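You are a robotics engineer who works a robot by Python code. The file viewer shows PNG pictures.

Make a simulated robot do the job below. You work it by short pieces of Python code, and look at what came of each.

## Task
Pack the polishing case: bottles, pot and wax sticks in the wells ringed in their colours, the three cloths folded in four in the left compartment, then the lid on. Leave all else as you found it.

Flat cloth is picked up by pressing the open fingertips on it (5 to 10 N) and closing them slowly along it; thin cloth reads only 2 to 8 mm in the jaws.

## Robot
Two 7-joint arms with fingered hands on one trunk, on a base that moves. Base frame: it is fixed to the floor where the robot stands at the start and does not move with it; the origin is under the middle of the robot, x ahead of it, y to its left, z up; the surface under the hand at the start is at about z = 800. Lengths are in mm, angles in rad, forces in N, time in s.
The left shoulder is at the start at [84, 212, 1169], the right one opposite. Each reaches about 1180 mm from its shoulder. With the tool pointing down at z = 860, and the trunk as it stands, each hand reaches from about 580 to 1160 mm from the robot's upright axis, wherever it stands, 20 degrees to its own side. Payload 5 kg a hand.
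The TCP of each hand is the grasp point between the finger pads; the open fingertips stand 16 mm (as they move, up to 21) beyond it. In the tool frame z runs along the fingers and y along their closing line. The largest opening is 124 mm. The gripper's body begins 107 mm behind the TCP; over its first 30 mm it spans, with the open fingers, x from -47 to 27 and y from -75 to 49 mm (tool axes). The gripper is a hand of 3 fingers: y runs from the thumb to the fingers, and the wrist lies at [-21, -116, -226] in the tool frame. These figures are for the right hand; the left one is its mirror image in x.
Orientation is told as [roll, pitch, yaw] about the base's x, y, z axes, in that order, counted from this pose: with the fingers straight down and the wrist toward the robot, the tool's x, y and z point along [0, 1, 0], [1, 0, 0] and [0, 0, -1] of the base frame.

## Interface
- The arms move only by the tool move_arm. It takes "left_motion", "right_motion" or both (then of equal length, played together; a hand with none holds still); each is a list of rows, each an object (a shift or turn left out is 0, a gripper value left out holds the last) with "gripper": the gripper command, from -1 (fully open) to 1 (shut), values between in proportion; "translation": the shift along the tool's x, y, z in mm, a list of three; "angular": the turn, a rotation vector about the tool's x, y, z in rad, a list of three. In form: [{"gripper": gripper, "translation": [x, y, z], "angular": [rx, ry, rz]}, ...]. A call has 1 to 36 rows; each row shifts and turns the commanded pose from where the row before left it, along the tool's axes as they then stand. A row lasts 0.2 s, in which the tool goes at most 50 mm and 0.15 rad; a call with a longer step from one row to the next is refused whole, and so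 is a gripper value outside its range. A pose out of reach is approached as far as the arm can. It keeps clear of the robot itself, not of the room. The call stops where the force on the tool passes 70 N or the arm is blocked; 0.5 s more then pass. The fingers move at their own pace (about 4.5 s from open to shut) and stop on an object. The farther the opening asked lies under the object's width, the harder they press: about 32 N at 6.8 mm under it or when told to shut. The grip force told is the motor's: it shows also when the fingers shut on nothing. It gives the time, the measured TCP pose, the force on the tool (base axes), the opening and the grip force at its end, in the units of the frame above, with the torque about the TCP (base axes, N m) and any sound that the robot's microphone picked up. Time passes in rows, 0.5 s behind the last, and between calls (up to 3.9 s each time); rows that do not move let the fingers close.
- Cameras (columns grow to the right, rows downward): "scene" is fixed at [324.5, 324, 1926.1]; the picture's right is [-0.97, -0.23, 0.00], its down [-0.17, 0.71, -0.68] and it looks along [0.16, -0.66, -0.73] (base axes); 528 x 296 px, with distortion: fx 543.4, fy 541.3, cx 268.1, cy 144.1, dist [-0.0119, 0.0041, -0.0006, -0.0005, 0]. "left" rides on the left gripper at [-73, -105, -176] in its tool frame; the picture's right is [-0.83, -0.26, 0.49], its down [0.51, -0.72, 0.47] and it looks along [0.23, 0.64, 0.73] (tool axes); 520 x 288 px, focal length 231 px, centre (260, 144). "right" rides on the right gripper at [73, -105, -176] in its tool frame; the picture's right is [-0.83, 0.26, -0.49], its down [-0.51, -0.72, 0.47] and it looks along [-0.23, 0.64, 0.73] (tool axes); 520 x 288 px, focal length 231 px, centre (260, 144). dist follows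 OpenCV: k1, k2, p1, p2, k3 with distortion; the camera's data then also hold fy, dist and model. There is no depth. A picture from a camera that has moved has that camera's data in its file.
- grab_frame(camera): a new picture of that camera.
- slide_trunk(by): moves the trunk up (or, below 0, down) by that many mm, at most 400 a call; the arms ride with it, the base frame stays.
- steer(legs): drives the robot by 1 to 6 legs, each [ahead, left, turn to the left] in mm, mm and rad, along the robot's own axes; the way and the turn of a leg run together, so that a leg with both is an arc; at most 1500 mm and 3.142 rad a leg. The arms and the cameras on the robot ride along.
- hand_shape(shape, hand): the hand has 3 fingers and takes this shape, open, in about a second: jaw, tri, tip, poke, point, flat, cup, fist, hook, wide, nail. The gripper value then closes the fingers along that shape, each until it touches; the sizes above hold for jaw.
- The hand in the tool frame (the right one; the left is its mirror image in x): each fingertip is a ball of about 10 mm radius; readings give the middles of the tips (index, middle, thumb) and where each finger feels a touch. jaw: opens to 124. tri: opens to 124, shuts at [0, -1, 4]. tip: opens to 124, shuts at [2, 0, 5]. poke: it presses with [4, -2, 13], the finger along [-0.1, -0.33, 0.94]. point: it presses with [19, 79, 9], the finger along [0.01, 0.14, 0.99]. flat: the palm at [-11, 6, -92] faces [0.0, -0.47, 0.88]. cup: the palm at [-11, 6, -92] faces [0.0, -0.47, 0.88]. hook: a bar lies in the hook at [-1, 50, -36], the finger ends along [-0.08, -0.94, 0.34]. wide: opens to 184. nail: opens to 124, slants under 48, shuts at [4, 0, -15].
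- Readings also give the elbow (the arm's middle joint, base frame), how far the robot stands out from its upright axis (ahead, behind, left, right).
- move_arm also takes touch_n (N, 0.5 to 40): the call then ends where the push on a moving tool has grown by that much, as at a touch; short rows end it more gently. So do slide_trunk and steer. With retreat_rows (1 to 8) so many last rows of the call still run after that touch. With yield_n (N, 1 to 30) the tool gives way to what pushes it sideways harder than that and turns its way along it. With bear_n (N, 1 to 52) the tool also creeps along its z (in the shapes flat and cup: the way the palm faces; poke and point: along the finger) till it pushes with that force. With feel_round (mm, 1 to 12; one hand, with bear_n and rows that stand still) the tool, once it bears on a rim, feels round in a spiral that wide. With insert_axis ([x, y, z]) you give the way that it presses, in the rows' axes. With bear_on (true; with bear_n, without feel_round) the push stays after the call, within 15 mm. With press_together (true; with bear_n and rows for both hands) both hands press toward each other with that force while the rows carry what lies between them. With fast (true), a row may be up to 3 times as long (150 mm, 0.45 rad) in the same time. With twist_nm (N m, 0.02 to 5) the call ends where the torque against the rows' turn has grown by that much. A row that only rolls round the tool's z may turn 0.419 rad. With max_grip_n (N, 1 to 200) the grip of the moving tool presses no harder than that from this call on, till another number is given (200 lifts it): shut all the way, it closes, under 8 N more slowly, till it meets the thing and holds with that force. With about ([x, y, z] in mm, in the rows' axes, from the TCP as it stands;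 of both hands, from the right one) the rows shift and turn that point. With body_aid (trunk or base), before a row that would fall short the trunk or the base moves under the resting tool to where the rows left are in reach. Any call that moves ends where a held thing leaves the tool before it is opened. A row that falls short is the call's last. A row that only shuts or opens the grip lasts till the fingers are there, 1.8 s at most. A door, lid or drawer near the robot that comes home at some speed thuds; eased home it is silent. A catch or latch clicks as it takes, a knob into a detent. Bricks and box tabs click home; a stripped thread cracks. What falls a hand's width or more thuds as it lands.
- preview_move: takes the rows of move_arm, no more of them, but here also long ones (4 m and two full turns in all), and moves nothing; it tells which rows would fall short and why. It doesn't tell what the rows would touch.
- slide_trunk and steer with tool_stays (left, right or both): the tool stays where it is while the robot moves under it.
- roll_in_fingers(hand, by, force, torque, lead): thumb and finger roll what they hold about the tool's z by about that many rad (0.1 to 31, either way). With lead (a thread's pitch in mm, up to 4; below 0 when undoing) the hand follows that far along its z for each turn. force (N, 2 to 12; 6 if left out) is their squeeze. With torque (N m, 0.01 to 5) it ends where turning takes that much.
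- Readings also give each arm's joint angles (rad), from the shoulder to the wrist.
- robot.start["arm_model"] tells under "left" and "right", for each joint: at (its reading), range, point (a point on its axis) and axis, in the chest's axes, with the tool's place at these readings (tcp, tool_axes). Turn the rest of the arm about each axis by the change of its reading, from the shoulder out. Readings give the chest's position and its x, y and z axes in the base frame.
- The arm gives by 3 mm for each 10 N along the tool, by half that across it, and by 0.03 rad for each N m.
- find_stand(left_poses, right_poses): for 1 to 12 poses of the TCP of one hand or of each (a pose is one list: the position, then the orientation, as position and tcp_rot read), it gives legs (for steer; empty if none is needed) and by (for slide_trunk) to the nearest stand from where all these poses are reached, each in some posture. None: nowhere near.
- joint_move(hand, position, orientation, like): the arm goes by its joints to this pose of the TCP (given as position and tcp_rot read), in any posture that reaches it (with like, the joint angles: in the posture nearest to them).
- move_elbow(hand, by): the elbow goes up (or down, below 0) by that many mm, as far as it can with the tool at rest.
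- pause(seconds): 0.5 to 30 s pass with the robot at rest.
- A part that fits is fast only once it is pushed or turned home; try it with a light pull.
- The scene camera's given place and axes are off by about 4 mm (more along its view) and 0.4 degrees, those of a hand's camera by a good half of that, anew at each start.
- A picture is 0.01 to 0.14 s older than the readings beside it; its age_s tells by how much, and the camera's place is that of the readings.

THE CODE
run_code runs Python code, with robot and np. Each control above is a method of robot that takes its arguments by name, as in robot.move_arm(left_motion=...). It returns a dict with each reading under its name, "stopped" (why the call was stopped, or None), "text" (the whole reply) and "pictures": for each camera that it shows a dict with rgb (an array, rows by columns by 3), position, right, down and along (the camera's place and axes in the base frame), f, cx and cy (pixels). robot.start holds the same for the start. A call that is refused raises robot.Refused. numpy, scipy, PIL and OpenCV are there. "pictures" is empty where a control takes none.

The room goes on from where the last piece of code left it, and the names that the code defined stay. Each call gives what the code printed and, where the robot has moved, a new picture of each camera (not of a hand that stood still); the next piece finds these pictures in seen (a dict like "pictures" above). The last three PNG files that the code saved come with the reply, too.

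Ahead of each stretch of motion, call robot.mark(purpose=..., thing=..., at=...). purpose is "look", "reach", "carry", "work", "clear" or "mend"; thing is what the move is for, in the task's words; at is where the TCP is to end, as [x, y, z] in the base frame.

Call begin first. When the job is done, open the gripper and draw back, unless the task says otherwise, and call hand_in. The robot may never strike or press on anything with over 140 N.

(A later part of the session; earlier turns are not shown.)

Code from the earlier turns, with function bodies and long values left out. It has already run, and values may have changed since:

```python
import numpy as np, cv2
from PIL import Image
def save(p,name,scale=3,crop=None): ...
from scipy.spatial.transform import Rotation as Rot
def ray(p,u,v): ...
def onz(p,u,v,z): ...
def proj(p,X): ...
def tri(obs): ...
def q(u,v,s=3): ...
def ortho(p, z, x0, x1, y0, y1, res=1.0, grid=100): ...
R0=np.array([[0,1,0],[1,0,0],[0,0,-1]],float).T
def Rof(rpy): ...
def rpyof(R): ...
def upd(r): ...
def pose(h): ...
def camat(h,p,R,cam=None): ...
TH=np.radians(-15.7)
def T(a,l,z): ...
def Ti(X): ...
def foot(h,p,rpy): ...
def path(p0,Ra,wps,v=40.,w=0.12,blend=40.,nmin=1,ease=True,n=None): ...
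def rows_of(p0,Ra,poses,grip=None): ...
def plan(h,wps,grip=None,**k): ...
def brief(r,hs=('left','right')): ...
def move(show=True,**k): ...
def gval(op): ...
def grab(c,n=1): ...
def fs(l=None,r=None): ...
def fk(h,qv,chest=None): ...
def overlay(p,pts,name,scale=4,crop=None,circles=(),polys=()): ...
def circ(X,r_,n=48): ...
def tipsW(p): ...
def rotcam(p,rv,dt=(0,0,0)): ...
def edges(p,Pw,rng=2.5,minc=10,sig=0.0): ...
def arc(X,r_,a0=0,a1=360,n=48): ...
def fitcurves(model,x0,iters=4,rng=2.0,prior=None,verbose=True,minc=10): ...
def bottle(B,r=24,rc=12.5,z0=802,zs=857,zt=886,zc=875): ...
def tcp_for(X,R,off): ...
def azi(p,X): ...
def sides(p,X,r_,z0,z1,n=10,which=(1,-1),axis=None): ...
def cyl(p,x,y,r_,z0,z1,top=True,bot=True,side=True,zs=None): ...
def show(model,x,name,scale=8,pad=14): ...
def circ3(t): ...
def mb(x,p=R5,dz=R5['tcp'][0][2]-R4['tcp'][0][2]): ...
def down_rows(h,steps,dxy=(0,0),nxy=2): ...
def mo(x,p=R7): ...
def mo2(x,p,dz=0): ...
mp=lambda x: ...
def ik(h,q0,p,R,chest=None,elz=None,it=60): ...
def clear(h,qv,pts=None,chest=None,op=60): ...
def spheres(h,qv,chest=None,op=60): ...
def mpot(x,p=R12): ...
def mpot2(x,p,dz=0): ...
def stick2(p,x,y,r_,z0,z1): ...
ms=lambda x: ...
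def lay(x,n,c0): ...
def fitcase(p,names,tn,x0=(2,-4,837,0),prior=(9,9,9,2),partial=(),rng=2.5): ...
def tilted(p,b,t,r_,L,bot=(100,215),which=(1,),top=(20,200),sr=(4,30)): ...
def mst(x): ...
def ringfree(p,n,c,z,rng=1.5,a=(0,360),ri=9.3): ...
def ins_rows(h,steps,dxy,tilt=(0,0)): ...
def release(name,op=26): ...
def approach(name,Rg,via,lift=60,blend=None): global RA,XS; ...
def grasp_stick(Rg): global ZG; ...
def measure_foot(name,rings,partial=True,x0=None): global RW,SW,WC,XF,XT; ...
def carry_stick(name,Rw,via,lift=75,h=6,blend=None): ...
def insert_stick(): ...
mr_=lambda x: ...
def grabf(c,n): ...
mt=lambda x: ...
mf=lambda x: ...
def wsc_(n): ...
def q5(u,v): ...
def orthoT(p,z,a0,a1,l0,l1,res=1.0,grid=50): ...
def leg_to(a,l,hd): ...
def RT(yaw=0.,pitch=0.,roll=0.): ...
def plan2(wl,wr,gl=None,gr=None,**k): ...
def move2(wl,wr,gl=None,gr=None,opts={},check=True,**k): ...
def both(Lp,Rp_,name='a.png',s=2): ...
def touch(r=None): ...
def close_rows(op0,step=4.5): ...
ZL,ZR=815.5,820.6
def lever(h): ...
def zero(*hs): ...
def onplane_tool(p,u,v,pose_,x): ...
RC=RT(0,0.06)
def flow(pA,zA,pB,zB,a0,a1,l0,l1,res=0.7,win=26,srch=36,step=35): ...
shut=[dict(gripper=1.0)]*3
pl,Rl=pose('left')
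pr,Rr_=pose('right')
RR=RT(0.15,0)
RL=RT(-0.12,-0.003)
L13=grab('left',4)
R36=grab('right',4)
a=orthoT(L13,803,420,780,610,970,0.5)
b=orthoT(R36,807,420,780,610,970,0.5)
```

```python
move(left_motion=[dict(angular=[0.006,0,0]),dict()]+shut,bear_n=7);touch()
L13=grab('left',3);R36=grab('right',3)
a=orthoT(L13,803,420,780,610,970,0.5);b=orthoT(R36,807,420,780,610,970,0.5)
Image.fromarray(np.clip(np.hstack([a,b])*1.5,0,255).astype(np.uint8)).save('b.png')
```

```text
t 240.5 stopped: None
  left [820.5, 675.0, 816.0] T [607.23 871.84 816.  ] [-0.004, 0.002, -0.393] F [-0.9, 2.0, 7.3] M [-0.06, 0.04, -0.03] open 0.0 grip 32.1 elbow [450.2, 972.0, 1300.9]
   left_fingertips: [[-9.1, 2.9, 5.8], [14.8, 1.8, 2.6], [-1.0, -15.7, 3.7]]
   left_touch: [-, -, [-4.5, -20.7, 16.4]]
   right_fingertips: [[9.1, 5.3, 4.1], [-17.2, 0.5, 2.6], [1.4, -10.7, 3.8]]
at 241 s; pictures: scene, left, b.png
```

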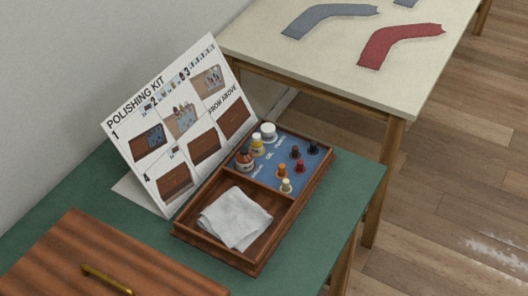

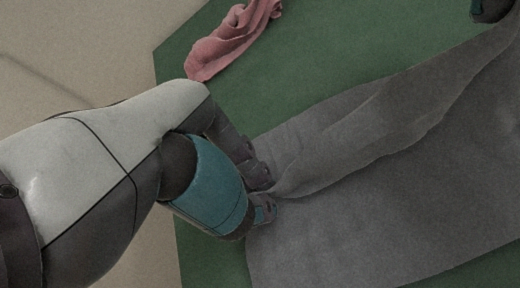

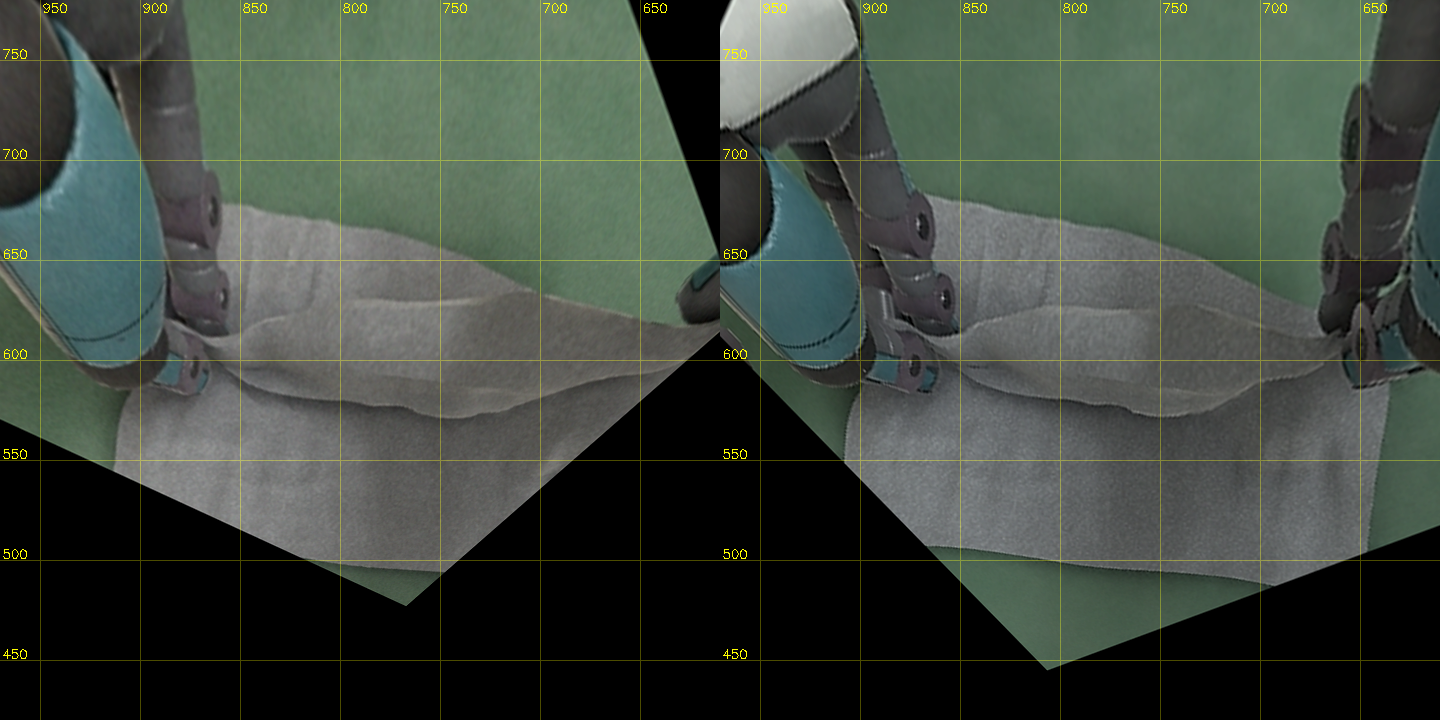

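```python
robot.mark(purpose='work',thing='grey cloth',at=[float(x) for x in T(730,490,825)])
pl,Rl=pose('left');pr,Rr_=pose('right')
RL=RT(-0.13,0);RR=RT(0.13,0)
r=move2([(T(600,876,885),Rl),(T(592,878,965),RL)],[(T(578,673,915),Rr_),(T(586,672,970),RR)],v=18,blend=30)
if r and not r['stopped']:
    r=move2([(T(570,595,968),RL)],[(T(568,389,973),RR)],v=28)
L14=grab('left',2);R37=grab('right',2);both(L14,R37,s=3)
```

```text
t 243.0 stopped: None
  left [808.2, 685.5, 961.2] T [592.55 878.62 961.2 ] [0.005, 0.002, -0.407] F [0.0, 0.2, -0.5] M [-0.05, -0.02, -0.01] open 0.0 grip 32.5 elbow [392.0, 1012.1, 1350.0]
  right [746.6, 488.2, 970.0] T [586.64 672.02 970.  ] [-0.002, -0.003, -0.145] F [0.0, 0.1, -0.1] M [-0.02, -0.01, -0.02] open 0.0 grip 32.0 elbow [503.8, 59.1, 1207.9]
t 246.2 stopped: None
  left [710.1, 417.4, 968.6] T [570.66 593.98 968.6 ] [-0.002, -0.002, -0.398] F [0.1, 0.6, -0.7] M [-0.13, -0.03, -0.07] open 0.0 grip 31.8 elbow [528.9, 904.0, 1301.0]
  right [652.7, 220.9, 972.1] T [568.57 389.28 972.1 ] [0.003, 0.005, -0.145] F [-0.3, 0.1, 0.4] M [-0.02, 0.01, -0.01] open 0.0 grip 32.1 elbow [356.0, -187.1, 1239.8]
at 246 s; pictures: scene, right, left, a.png
```

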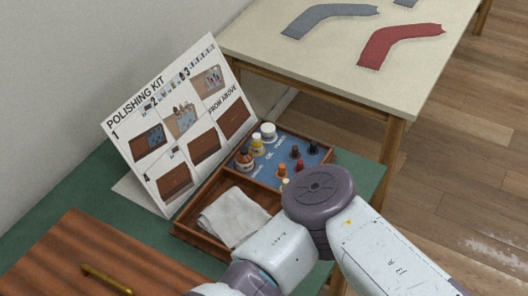

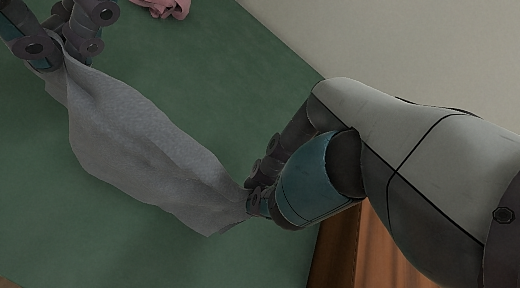

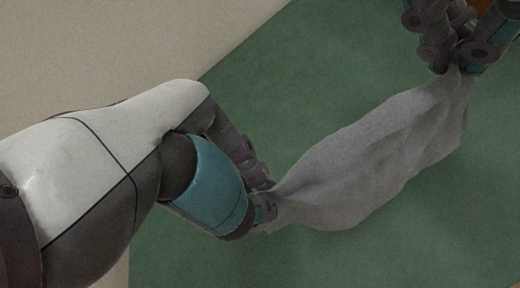

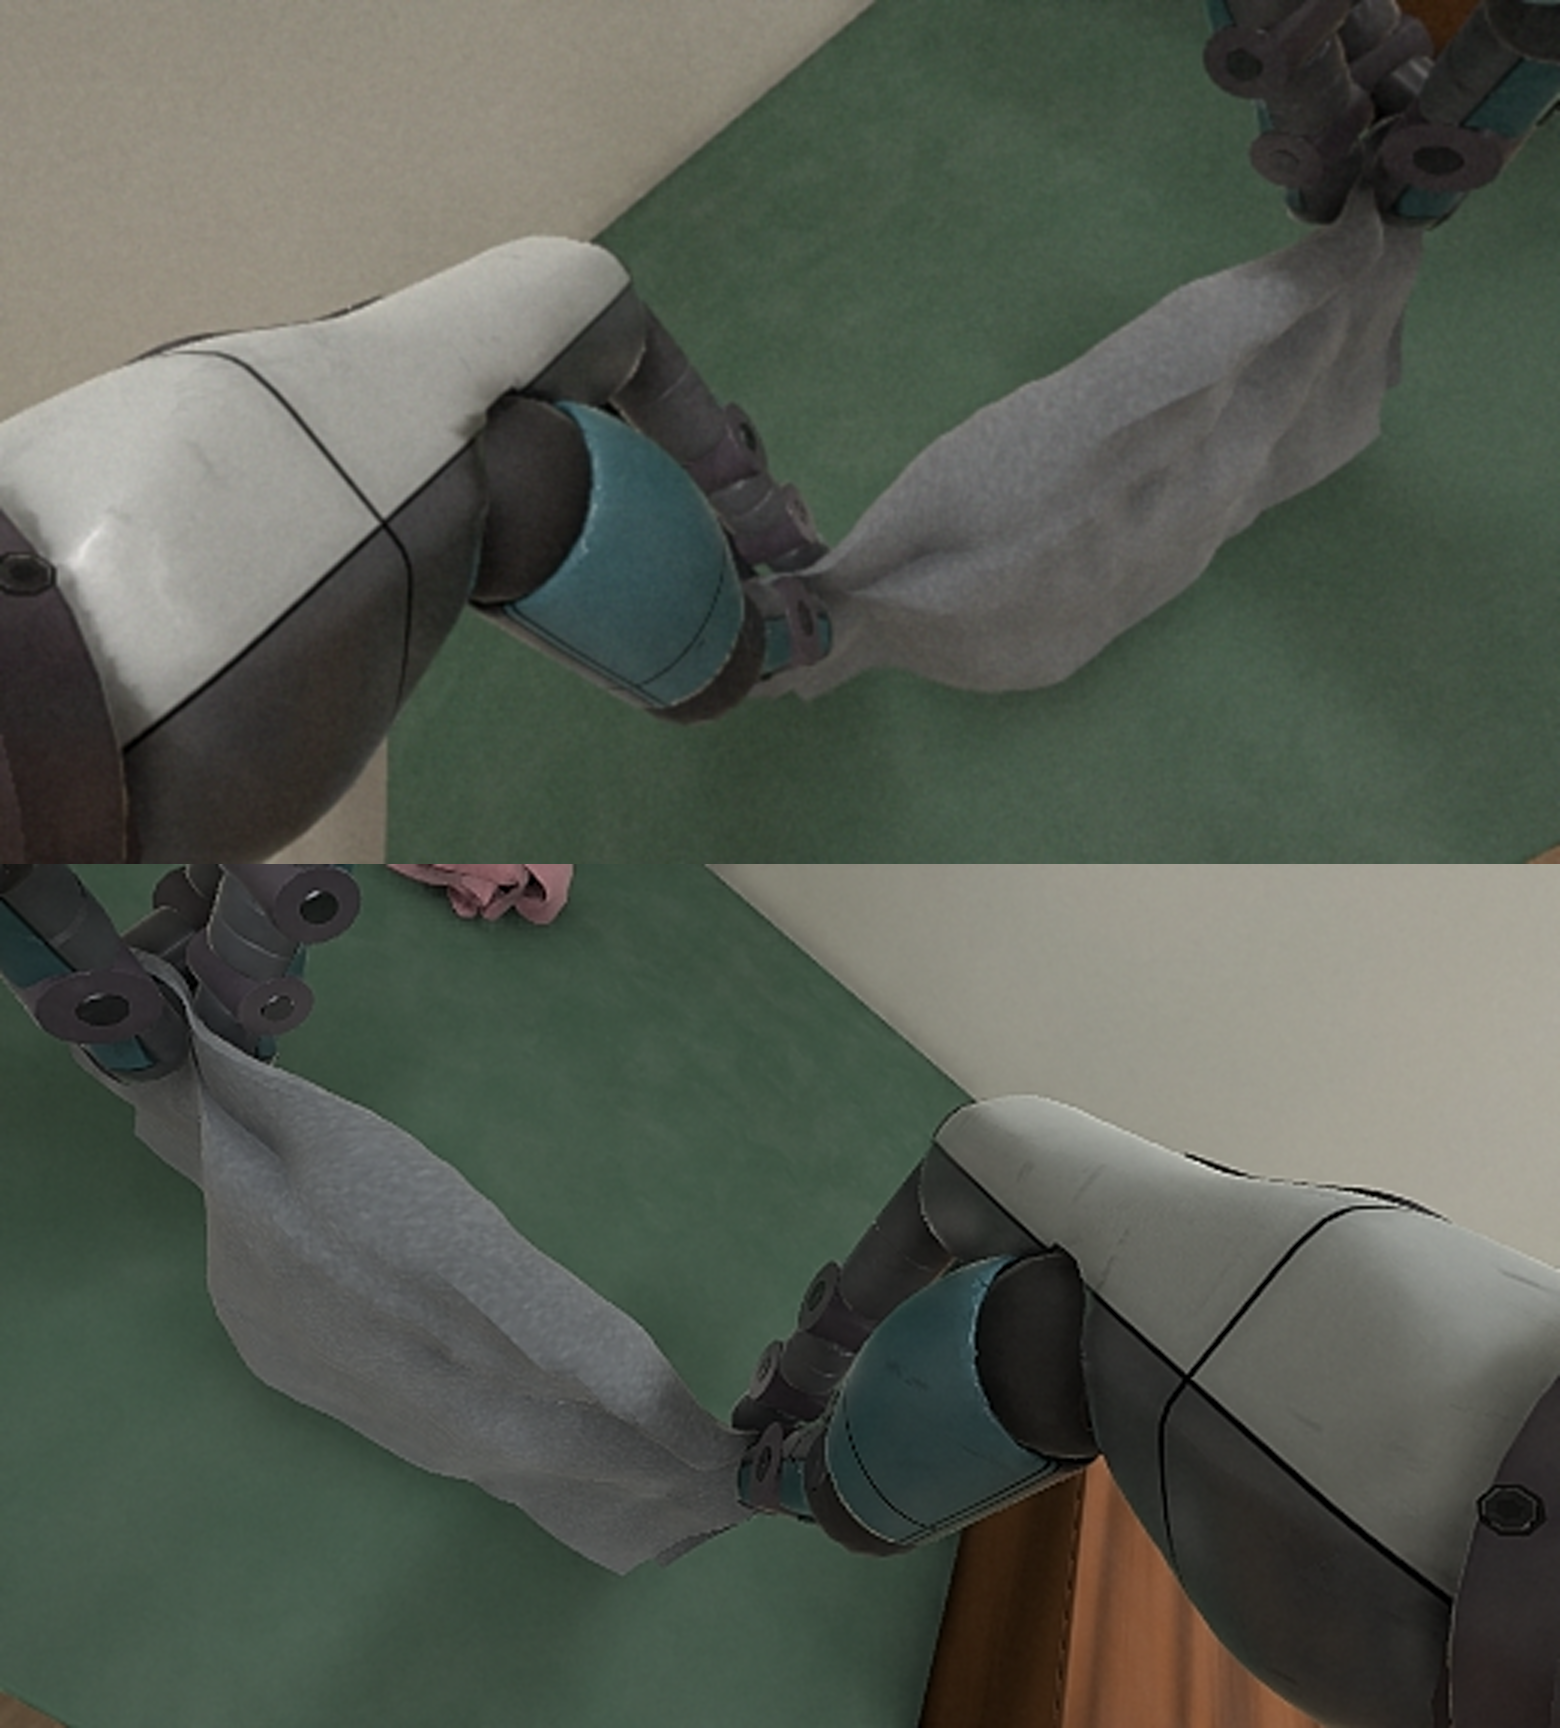

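```python
r=move2([(T(580,598,ZL+124),RL),(T(700,599,ZL+34),RT(-0.13,0.2)),(T(770,599,ZL+7),RT(-0.13,0.3))],[(T(580,385,ZR+124),RR),(T(700,385,ZR+34),RT(0.13,0.2)),(T(770,385,ZR+7),RT(0.13,0.3))],v=16,blend=20)
L15=grab('left',2);R38=grab('right',2);both(L15,R38,s=3)
```

```text
t 250.6 stopped: None
  left [903.1, 368.3, 822.1] T [769.74 598.94 822.1 ] [-0.004, 0.3, -0.411] F [-0.1, 0.0, -0.1] M [-0.15, 0.02, -0.01] open 0.0 grip 31.5 elbow [623.0, 726.0, 1249.9]
  right [845.7, 162.5, 828.3] T [770.18 385.28 828.3 ] [0.002, 0.297, -0.14] F [0.3, 0.9, 0.0] M [-0.03, 0.0, -0.01] open 0.0 grip 31.8 elbow [438.9, -80.0, 1206.0]
at 251 s; pictures: scene, right, left, a.png
```

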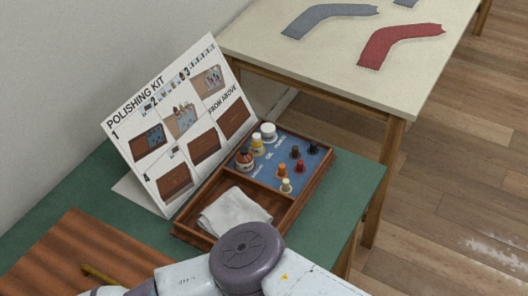

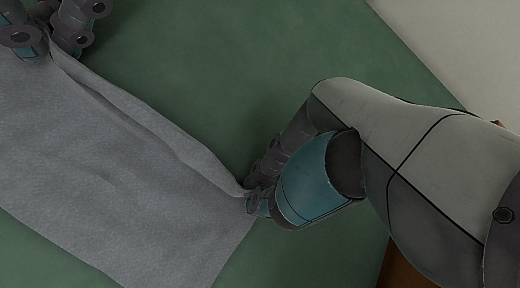

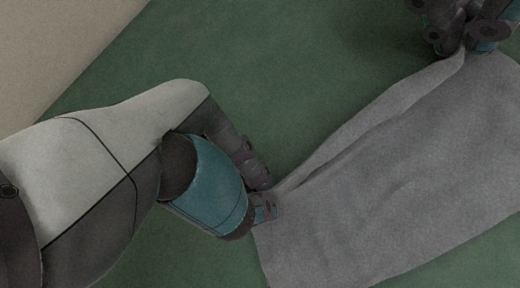

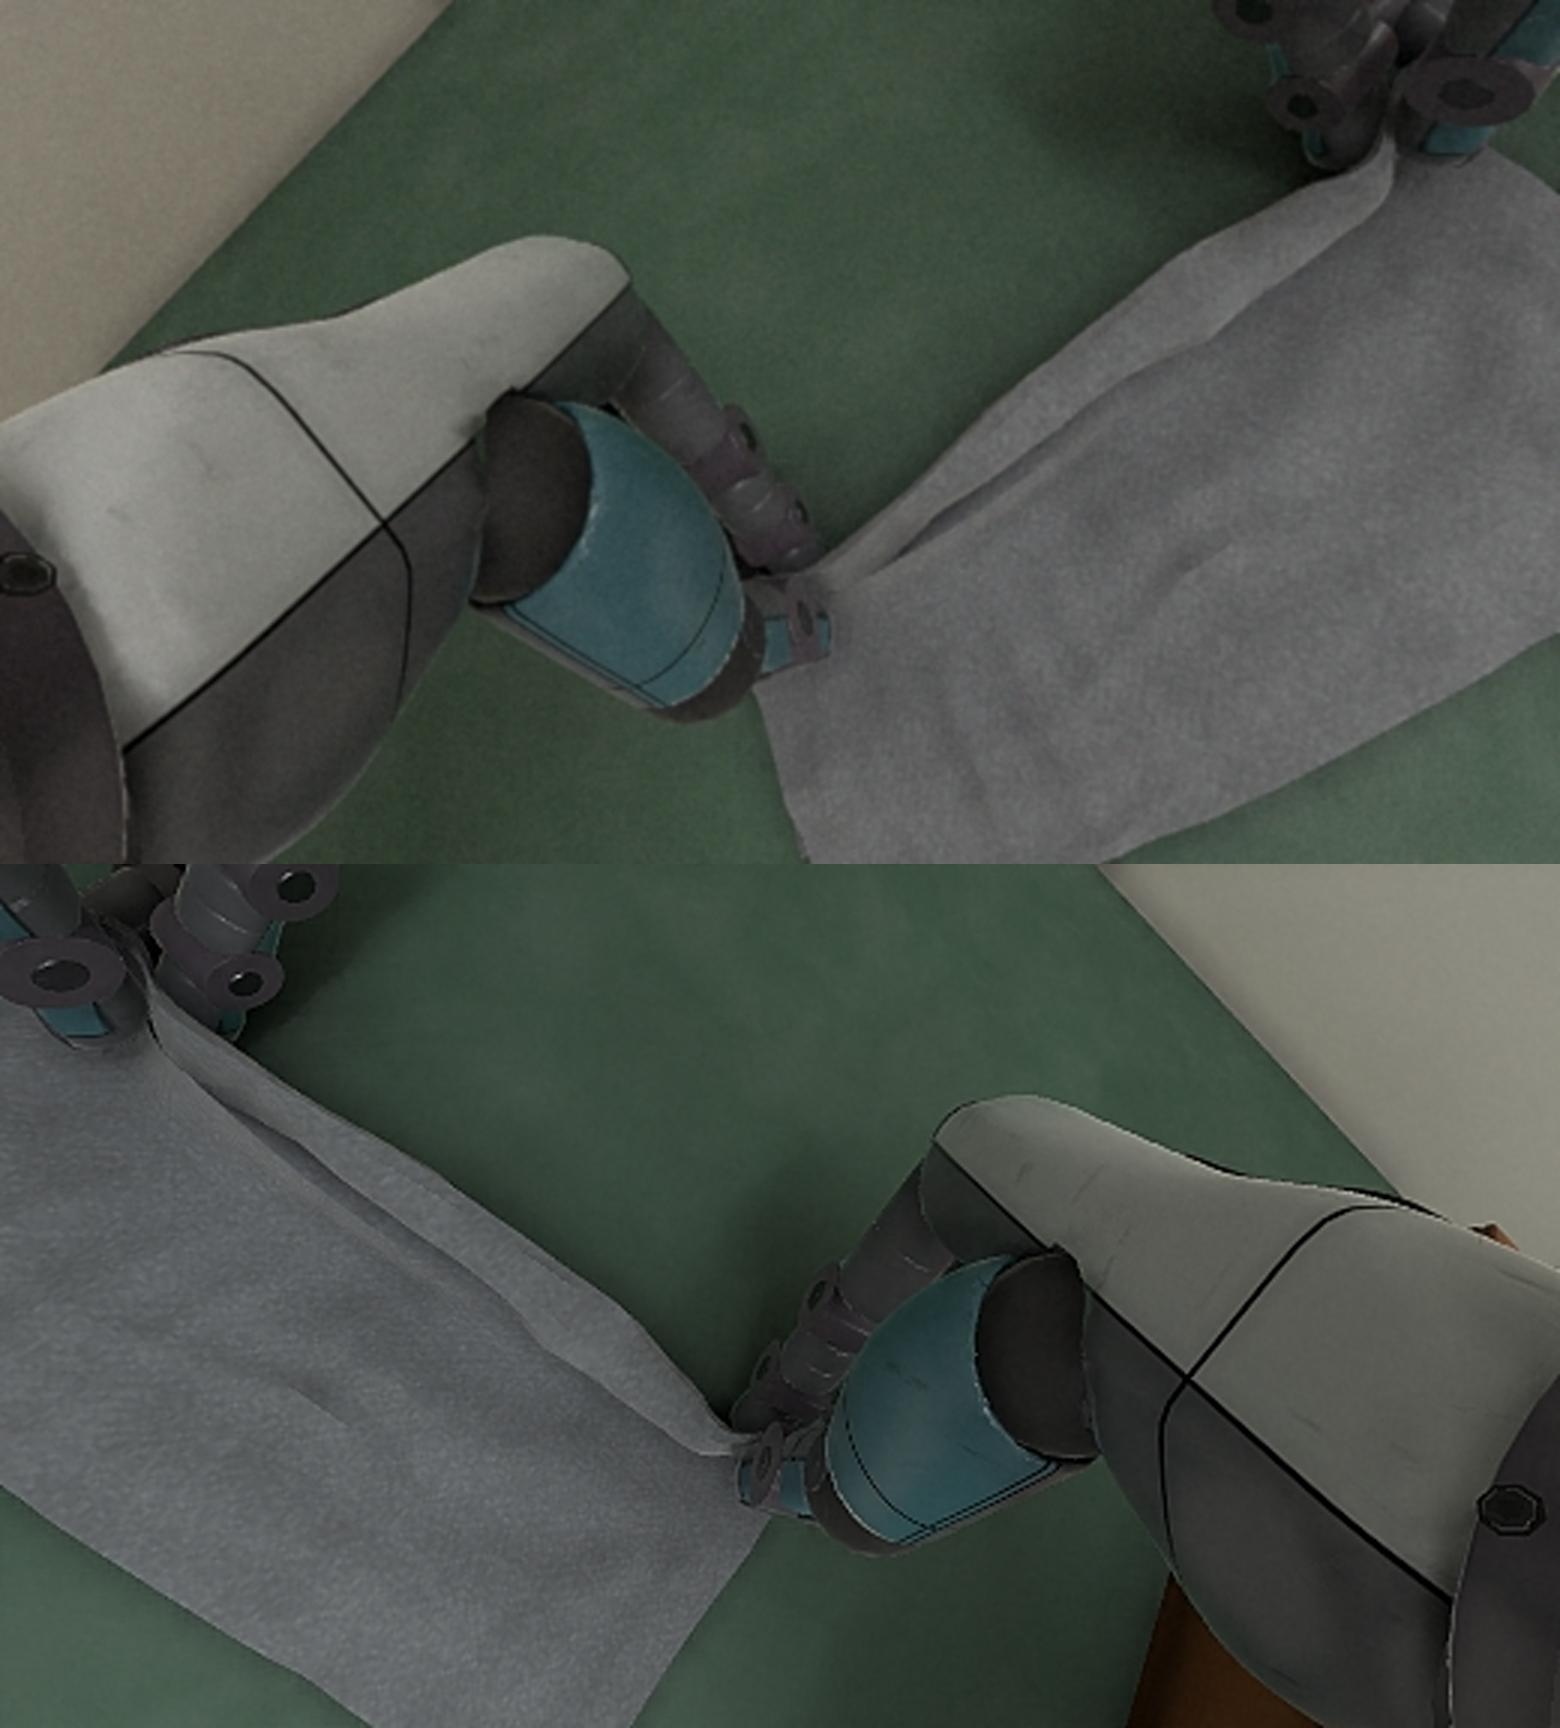

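```python
def release2(lview,rview):
    pl,Rl=pose('left');pr,Rr_=pose('right')
    gl=[gval(14),gval(22),gval(30),gval(34),gval(36)]
    move2([(pl+T(4,0,7),Rl)],[(pr+T(4,0,7),Rr_)],gl,gl,n=5,ease=False)
    pl,Rl=pose('left');pr,Rr_=pose('right')
    move2([(pl+T(40,0,22),Rl),(pl+T(30,20,90),RT(-0.1,0.2)),lview],[(pr+T(40,0,22),Rr_),(pr+T(30,0,90),RT(0.3,0.2)),rview],gval(60),gval(60),v=30,blend=20)
robot.mark(purpose='clear',thing='grey cloth',at=[float(x) for x in T(700,520,950)])
release2((T(700,690,990),RT(-0.3,0.1)),(T(725,425,950),RT(1.0,0.0)))
L16=grab('left',6);R39=grab('right',6);both(L16,R39,s=2)
Image.fromarray(np.clip(1.4*np.hstack([orthoT(L16,803,580,880,310,700,0.5),orthoT(R39,807,580,880,310,700,0.5)]),0,255).astype(np.uint8)).save('b.png')
```

```text
t 252.0 stopped: None
  left [907.0, 366.5, 828.7] T [773.99 598.26 828.7 ] [-0.004, 0.3, -0.411] F [0.6, 0.3, -0.7] M [-0.08, 0.09, -0.02] open 30.4 grip 0.0 elbow [624.0, 725.9, 1251.9]
  right [849.5, 161.7, 835.2] T [774.05 385.54 835.2 ] [0.0, 0.295, -0.14] F [-0.3, 0.2, 0.0] M [-0.04, -0.07, -0.02] open 28.6 grip 0.1 elbow [440.9, -78.9, 1208.9]
t 255.2 stopped: None
  left [859.9, 474.2, 991.0] T [699.5 689.2 991. ] [0.007, 0.105, -0.569] F [0.0, 0.7, -0.6] M [-0.14, -0.02, -0.03] open 57.3 grip 0.0 elbow [546.0, 892.1, 1332.9]
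  right [812.9, 212.0, 950.0] T [725.2  424.06 950.  ] [0.002, 0.002, 0.728] F [0.0, -0.1, 0.2] M [0.0, 0.0, 0.01] open 58.8 grip 0.1 elbow [399.1, -152.0, 1251.0]
at 255 s; pictures: scene, right, left, a.png, b.png
```

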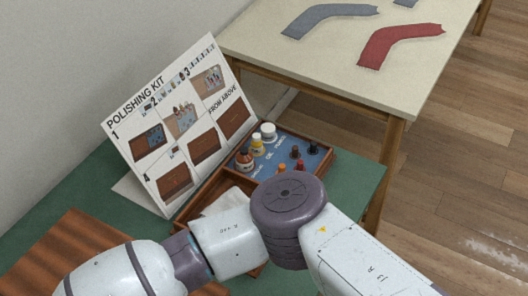

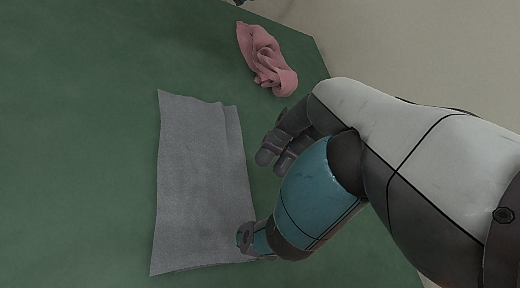

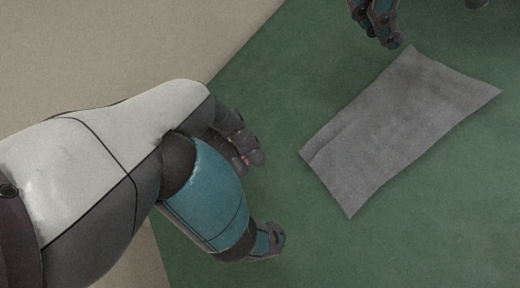

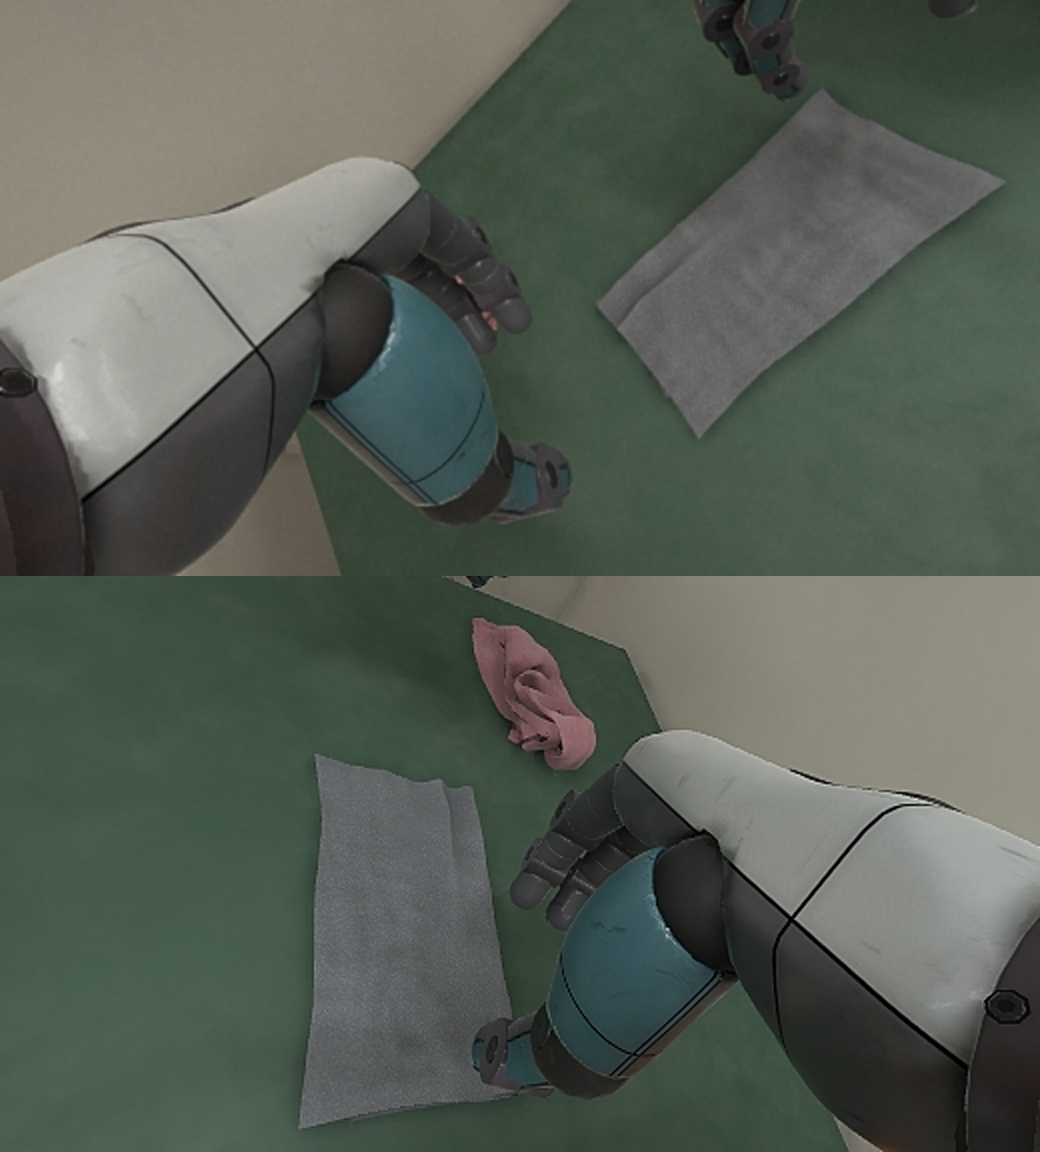

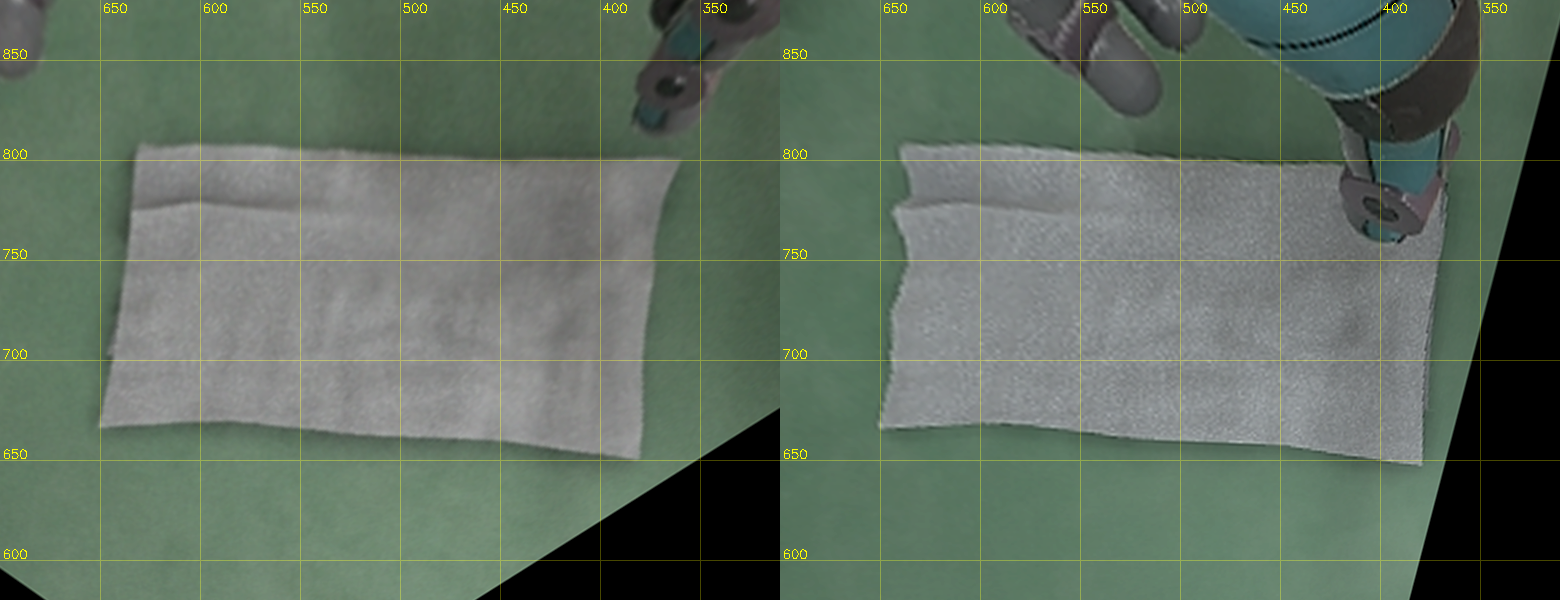

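```python
robot.mark(purpose='reach',thing='grey cloth',at=[float(x) for x in T(735,501,821)])
RQ=RT(np.pi/2-0.043,-0.004)
move(right_motion=plan('right',[(T(735,501,880),RQ),(T(735,501,830),RQ)],gval(60),v=28,blend=30));zero('right')
robot.mark(purpose='work',thing='grey cloth',at=[float(x) for x in T(735,501,821)])
move(right_motion=[dict()]*6,bear_n=7.5);touch();print('centre of push',lever('right'))
R40=grab('right',3);L17=grab('left',3)
Image.fromarray(np.clip(1.4*np.hstack([orthoT(L17,803,580,880,310,700,0.5),orthoT(R40,807,580,880,310,700,0.5)]),0,255).astype(np.uint8)).save('b.png')
```

```text
t 257.1 stopped: None
  right [843.3, 284.9, 829.8] T [734.74 502.47 829.8 ] [0.003, -0.004, 1.25] F [-0.2, 0.3, 0.5] M [-0.1, -0.02, -0.01] open 58.8 grip 0.0 elbow [450.9, -33.9, 1174.0]
t 258.8 stopped: None
  right [843.8, 284.5, 821.0] T [735.33 502.22 821.  ] [0.0, -0.009, 1.248] F [-0.8, -1.4, 10.2] M [0.08, -0.07, -0.02] open 59.6 grip 0.1 elbow [450.2, -30.1, 1167.9]
   left_fingertips: [[-8.1, 38.3, 5.0], [16.0, 39.4, 4.5], [1.5, -40.0, 2.5]]
   right_fingertips: [[7.5, 39.3, 5.3], [-14.9, 39.3, 3.6], [-0.2, -40.0, 3.1]]
centre of push [ 0.94 21.85  9.72]
at 259 s; pictures: scene, right, b.png
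```

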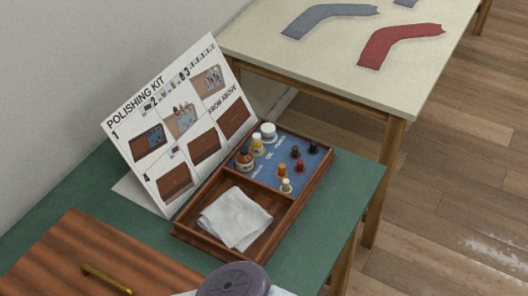

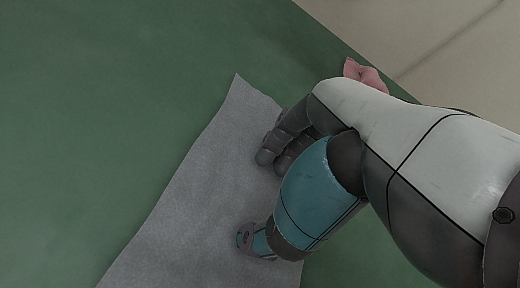

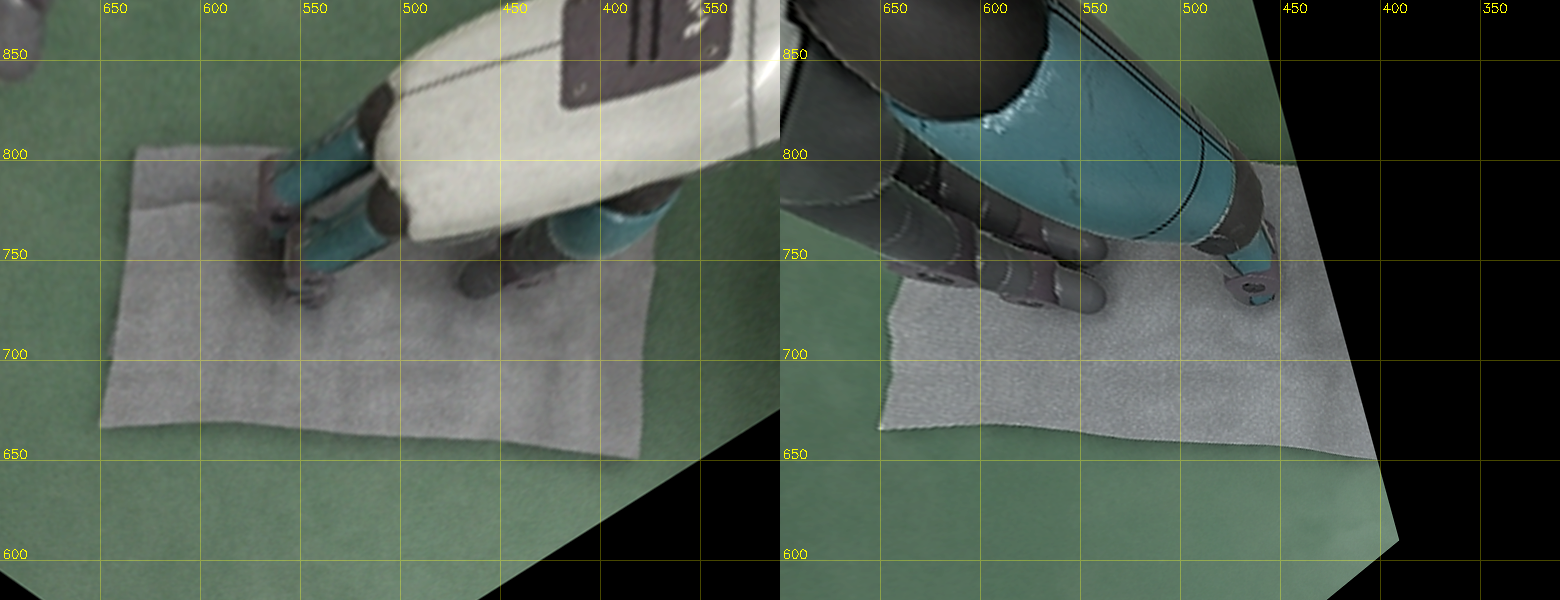

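```python
import inspect
robot.mark(purpose='work',thing='grey cloth',at=[float(x) for x in pose('right')[0]])
r=move(right_motion=[dict(angular=[-0.004,0,0]),dict()]+shut,bear_n=7)
touch()
Lp=grab('left',3);Rp=grab('right',3)
both(Lp,Rp,'a.png')
A=orthoT(Lp,802,580,1020,330,950,0.8);B=orthoT(Rp,807,580,1020,330,950,0.8)
Image.fromarray(np.vstack([A,B])).save('b.png')
```

```text
t 262.5 stopped: None
  right [843.8, 284.6, 822.0] T [735.31 502.31 822.  ] [-0.002, -0.009, 1.25] F [0.4, 0.2, 6.3] M [-0.13, 0.02, -0.01] open 0.0 grip 32.0 elbow [448.8, -31.0, 1167.9]
   left_fingertips: [[-8.1, 38.3, 5.0], [16.0, 39.4, 4.5], [1.5, -40.0, 2.5]]
   right_fingertips: [[9.5, 4.0, 4.7], [-15.2, 1.5, 4.3], [-1.0, -15.7, 4.5]]
at 263 s; pictures: scene, right, a.png, b.png
```

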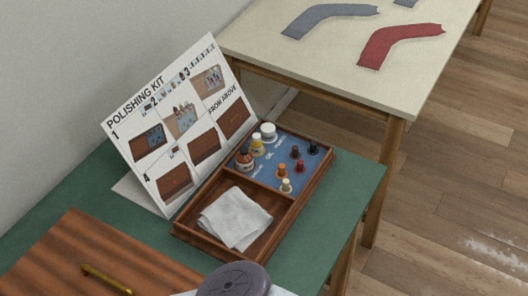

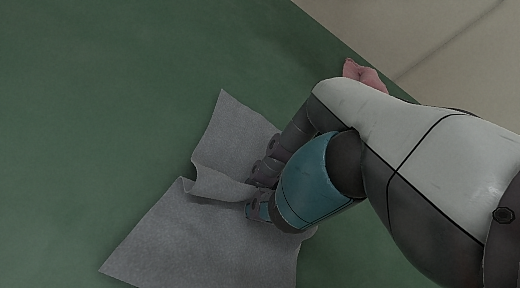

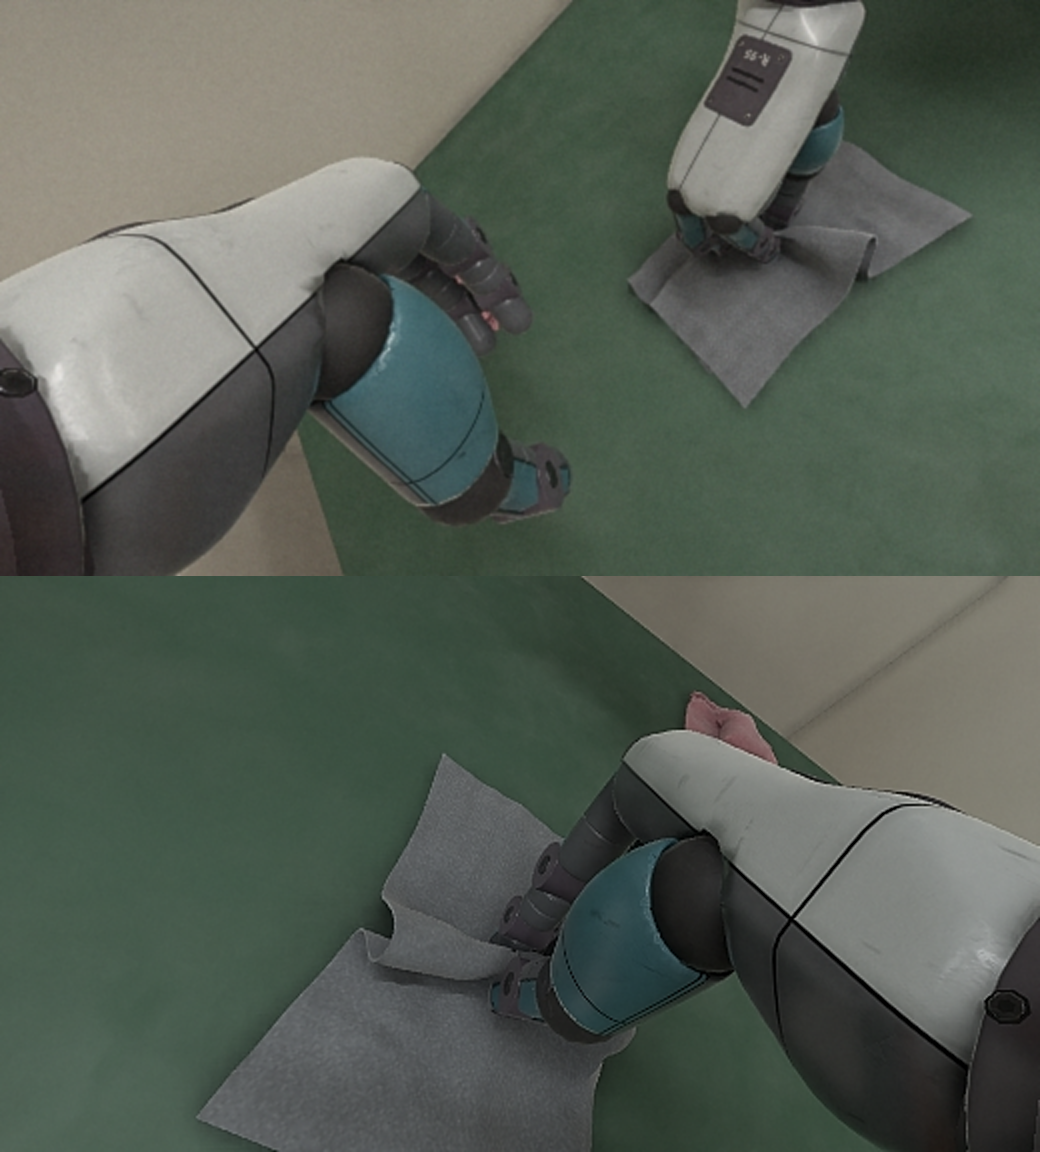

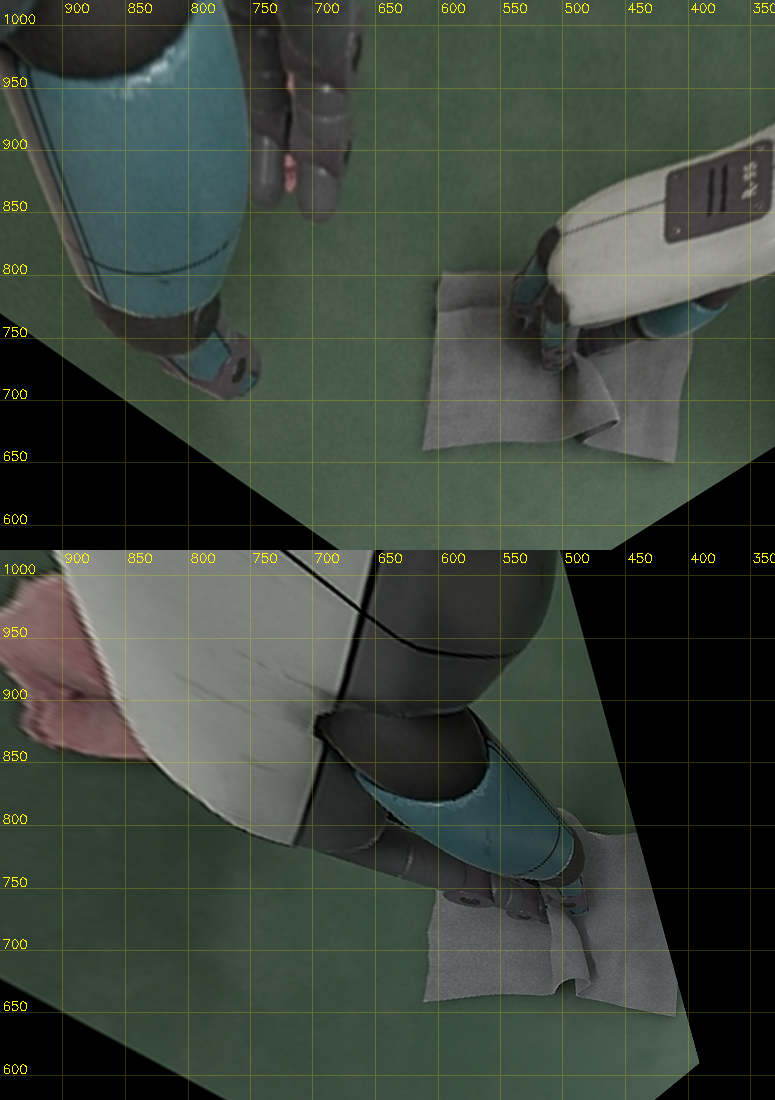

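```python
p,R=pose('right')
robot.mark(purpose='work',thing='grey cloth',at=[float(x) for x in p+[0,0,160]])
r=move(right_motion=plan('right',[(p+np.array([0,0,160.]),RT(np.pi/2-0.043))],1.0,v=18))
touch()
Lp=grab('left',3);Rp=grab('right',3)
both(Lp,Rp,'a.png')
```

```text
t 265.4 stopped: None
  right [843.1, 284.1, 978.4] T [734.77 501.64 978.4 ] [0.002, -0.005, 1.251] F [-0.2, 0.2, 0.0] M [-0.06, -0.03, -0.02] open 0.0 grip 31.7 elbow [457.9, -75.0, 1246.1]
   left_fingertips: [[-8.1, 38.3, 5.0], [16.0, 39.4, 4.5], [1.5, -40.0, 2.5]]
   right_fingertips: [[9.5, 4.0, 4.7], [-15.6, 1.5, 4.1], [-1.0, -15.7, 4.5]]
at 267 s; pictures: scene, right, a.png
```

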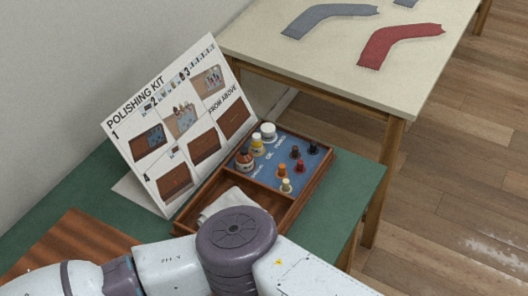

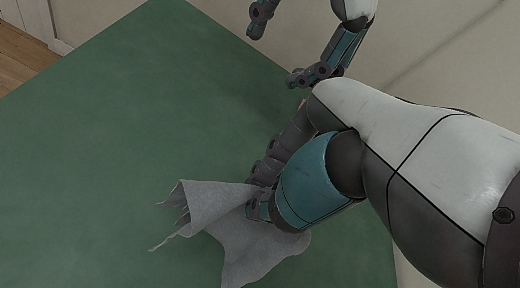

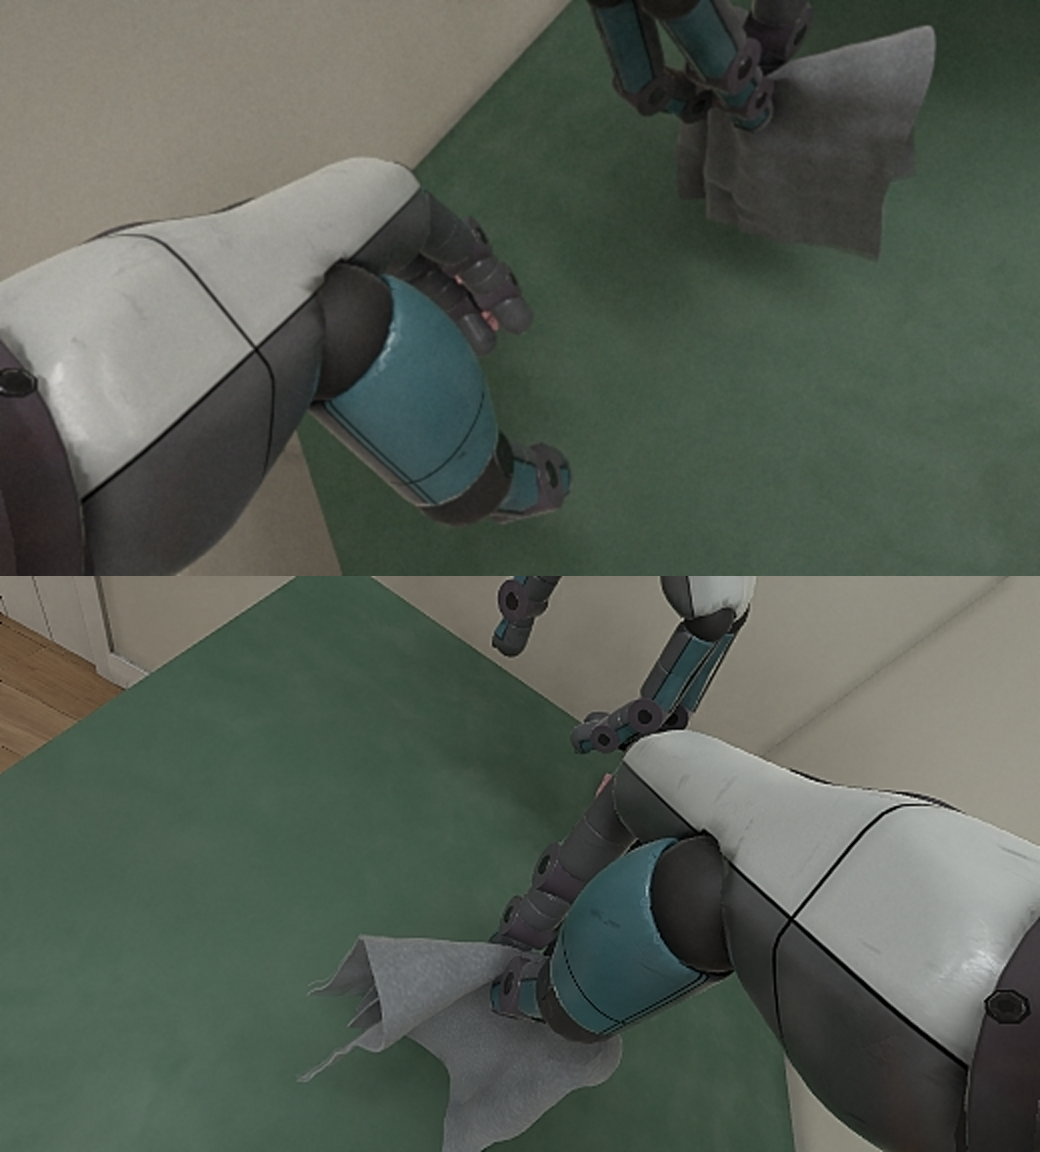

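```python
print(Rot.from_matrix(RC@R0.T).as_euler('ZYX')-[TH,0,0])
wps=[(T(650,330,1055),RT(1.1)),(T(585,-60,1055),RT(0.3)),(T(480,-258,1010),RC),(T(478,-258,940),RC)]
rows=plan('right',wps,1.0,v=36,w=0.11,blend=[70,90,30])
print(len(rows));print(robot.preview_move(right_motion=rows)['text'])
save(Rp,'a.png',4,crop=(120,140,360,288))
save(Lp,'b.png',4,crop=(300,0,520,150))
```

```text
[0.   0.06 0.  ]
27
every row is in reach
right fingertips at the last pose, as now bent (base frame): [[398.0, -371.0, 939.0], [389.0, -394.0, 940.0], [378.0, -375.0, 940.0]]
at 267 s; pictures: scene, a.png, b.png
```

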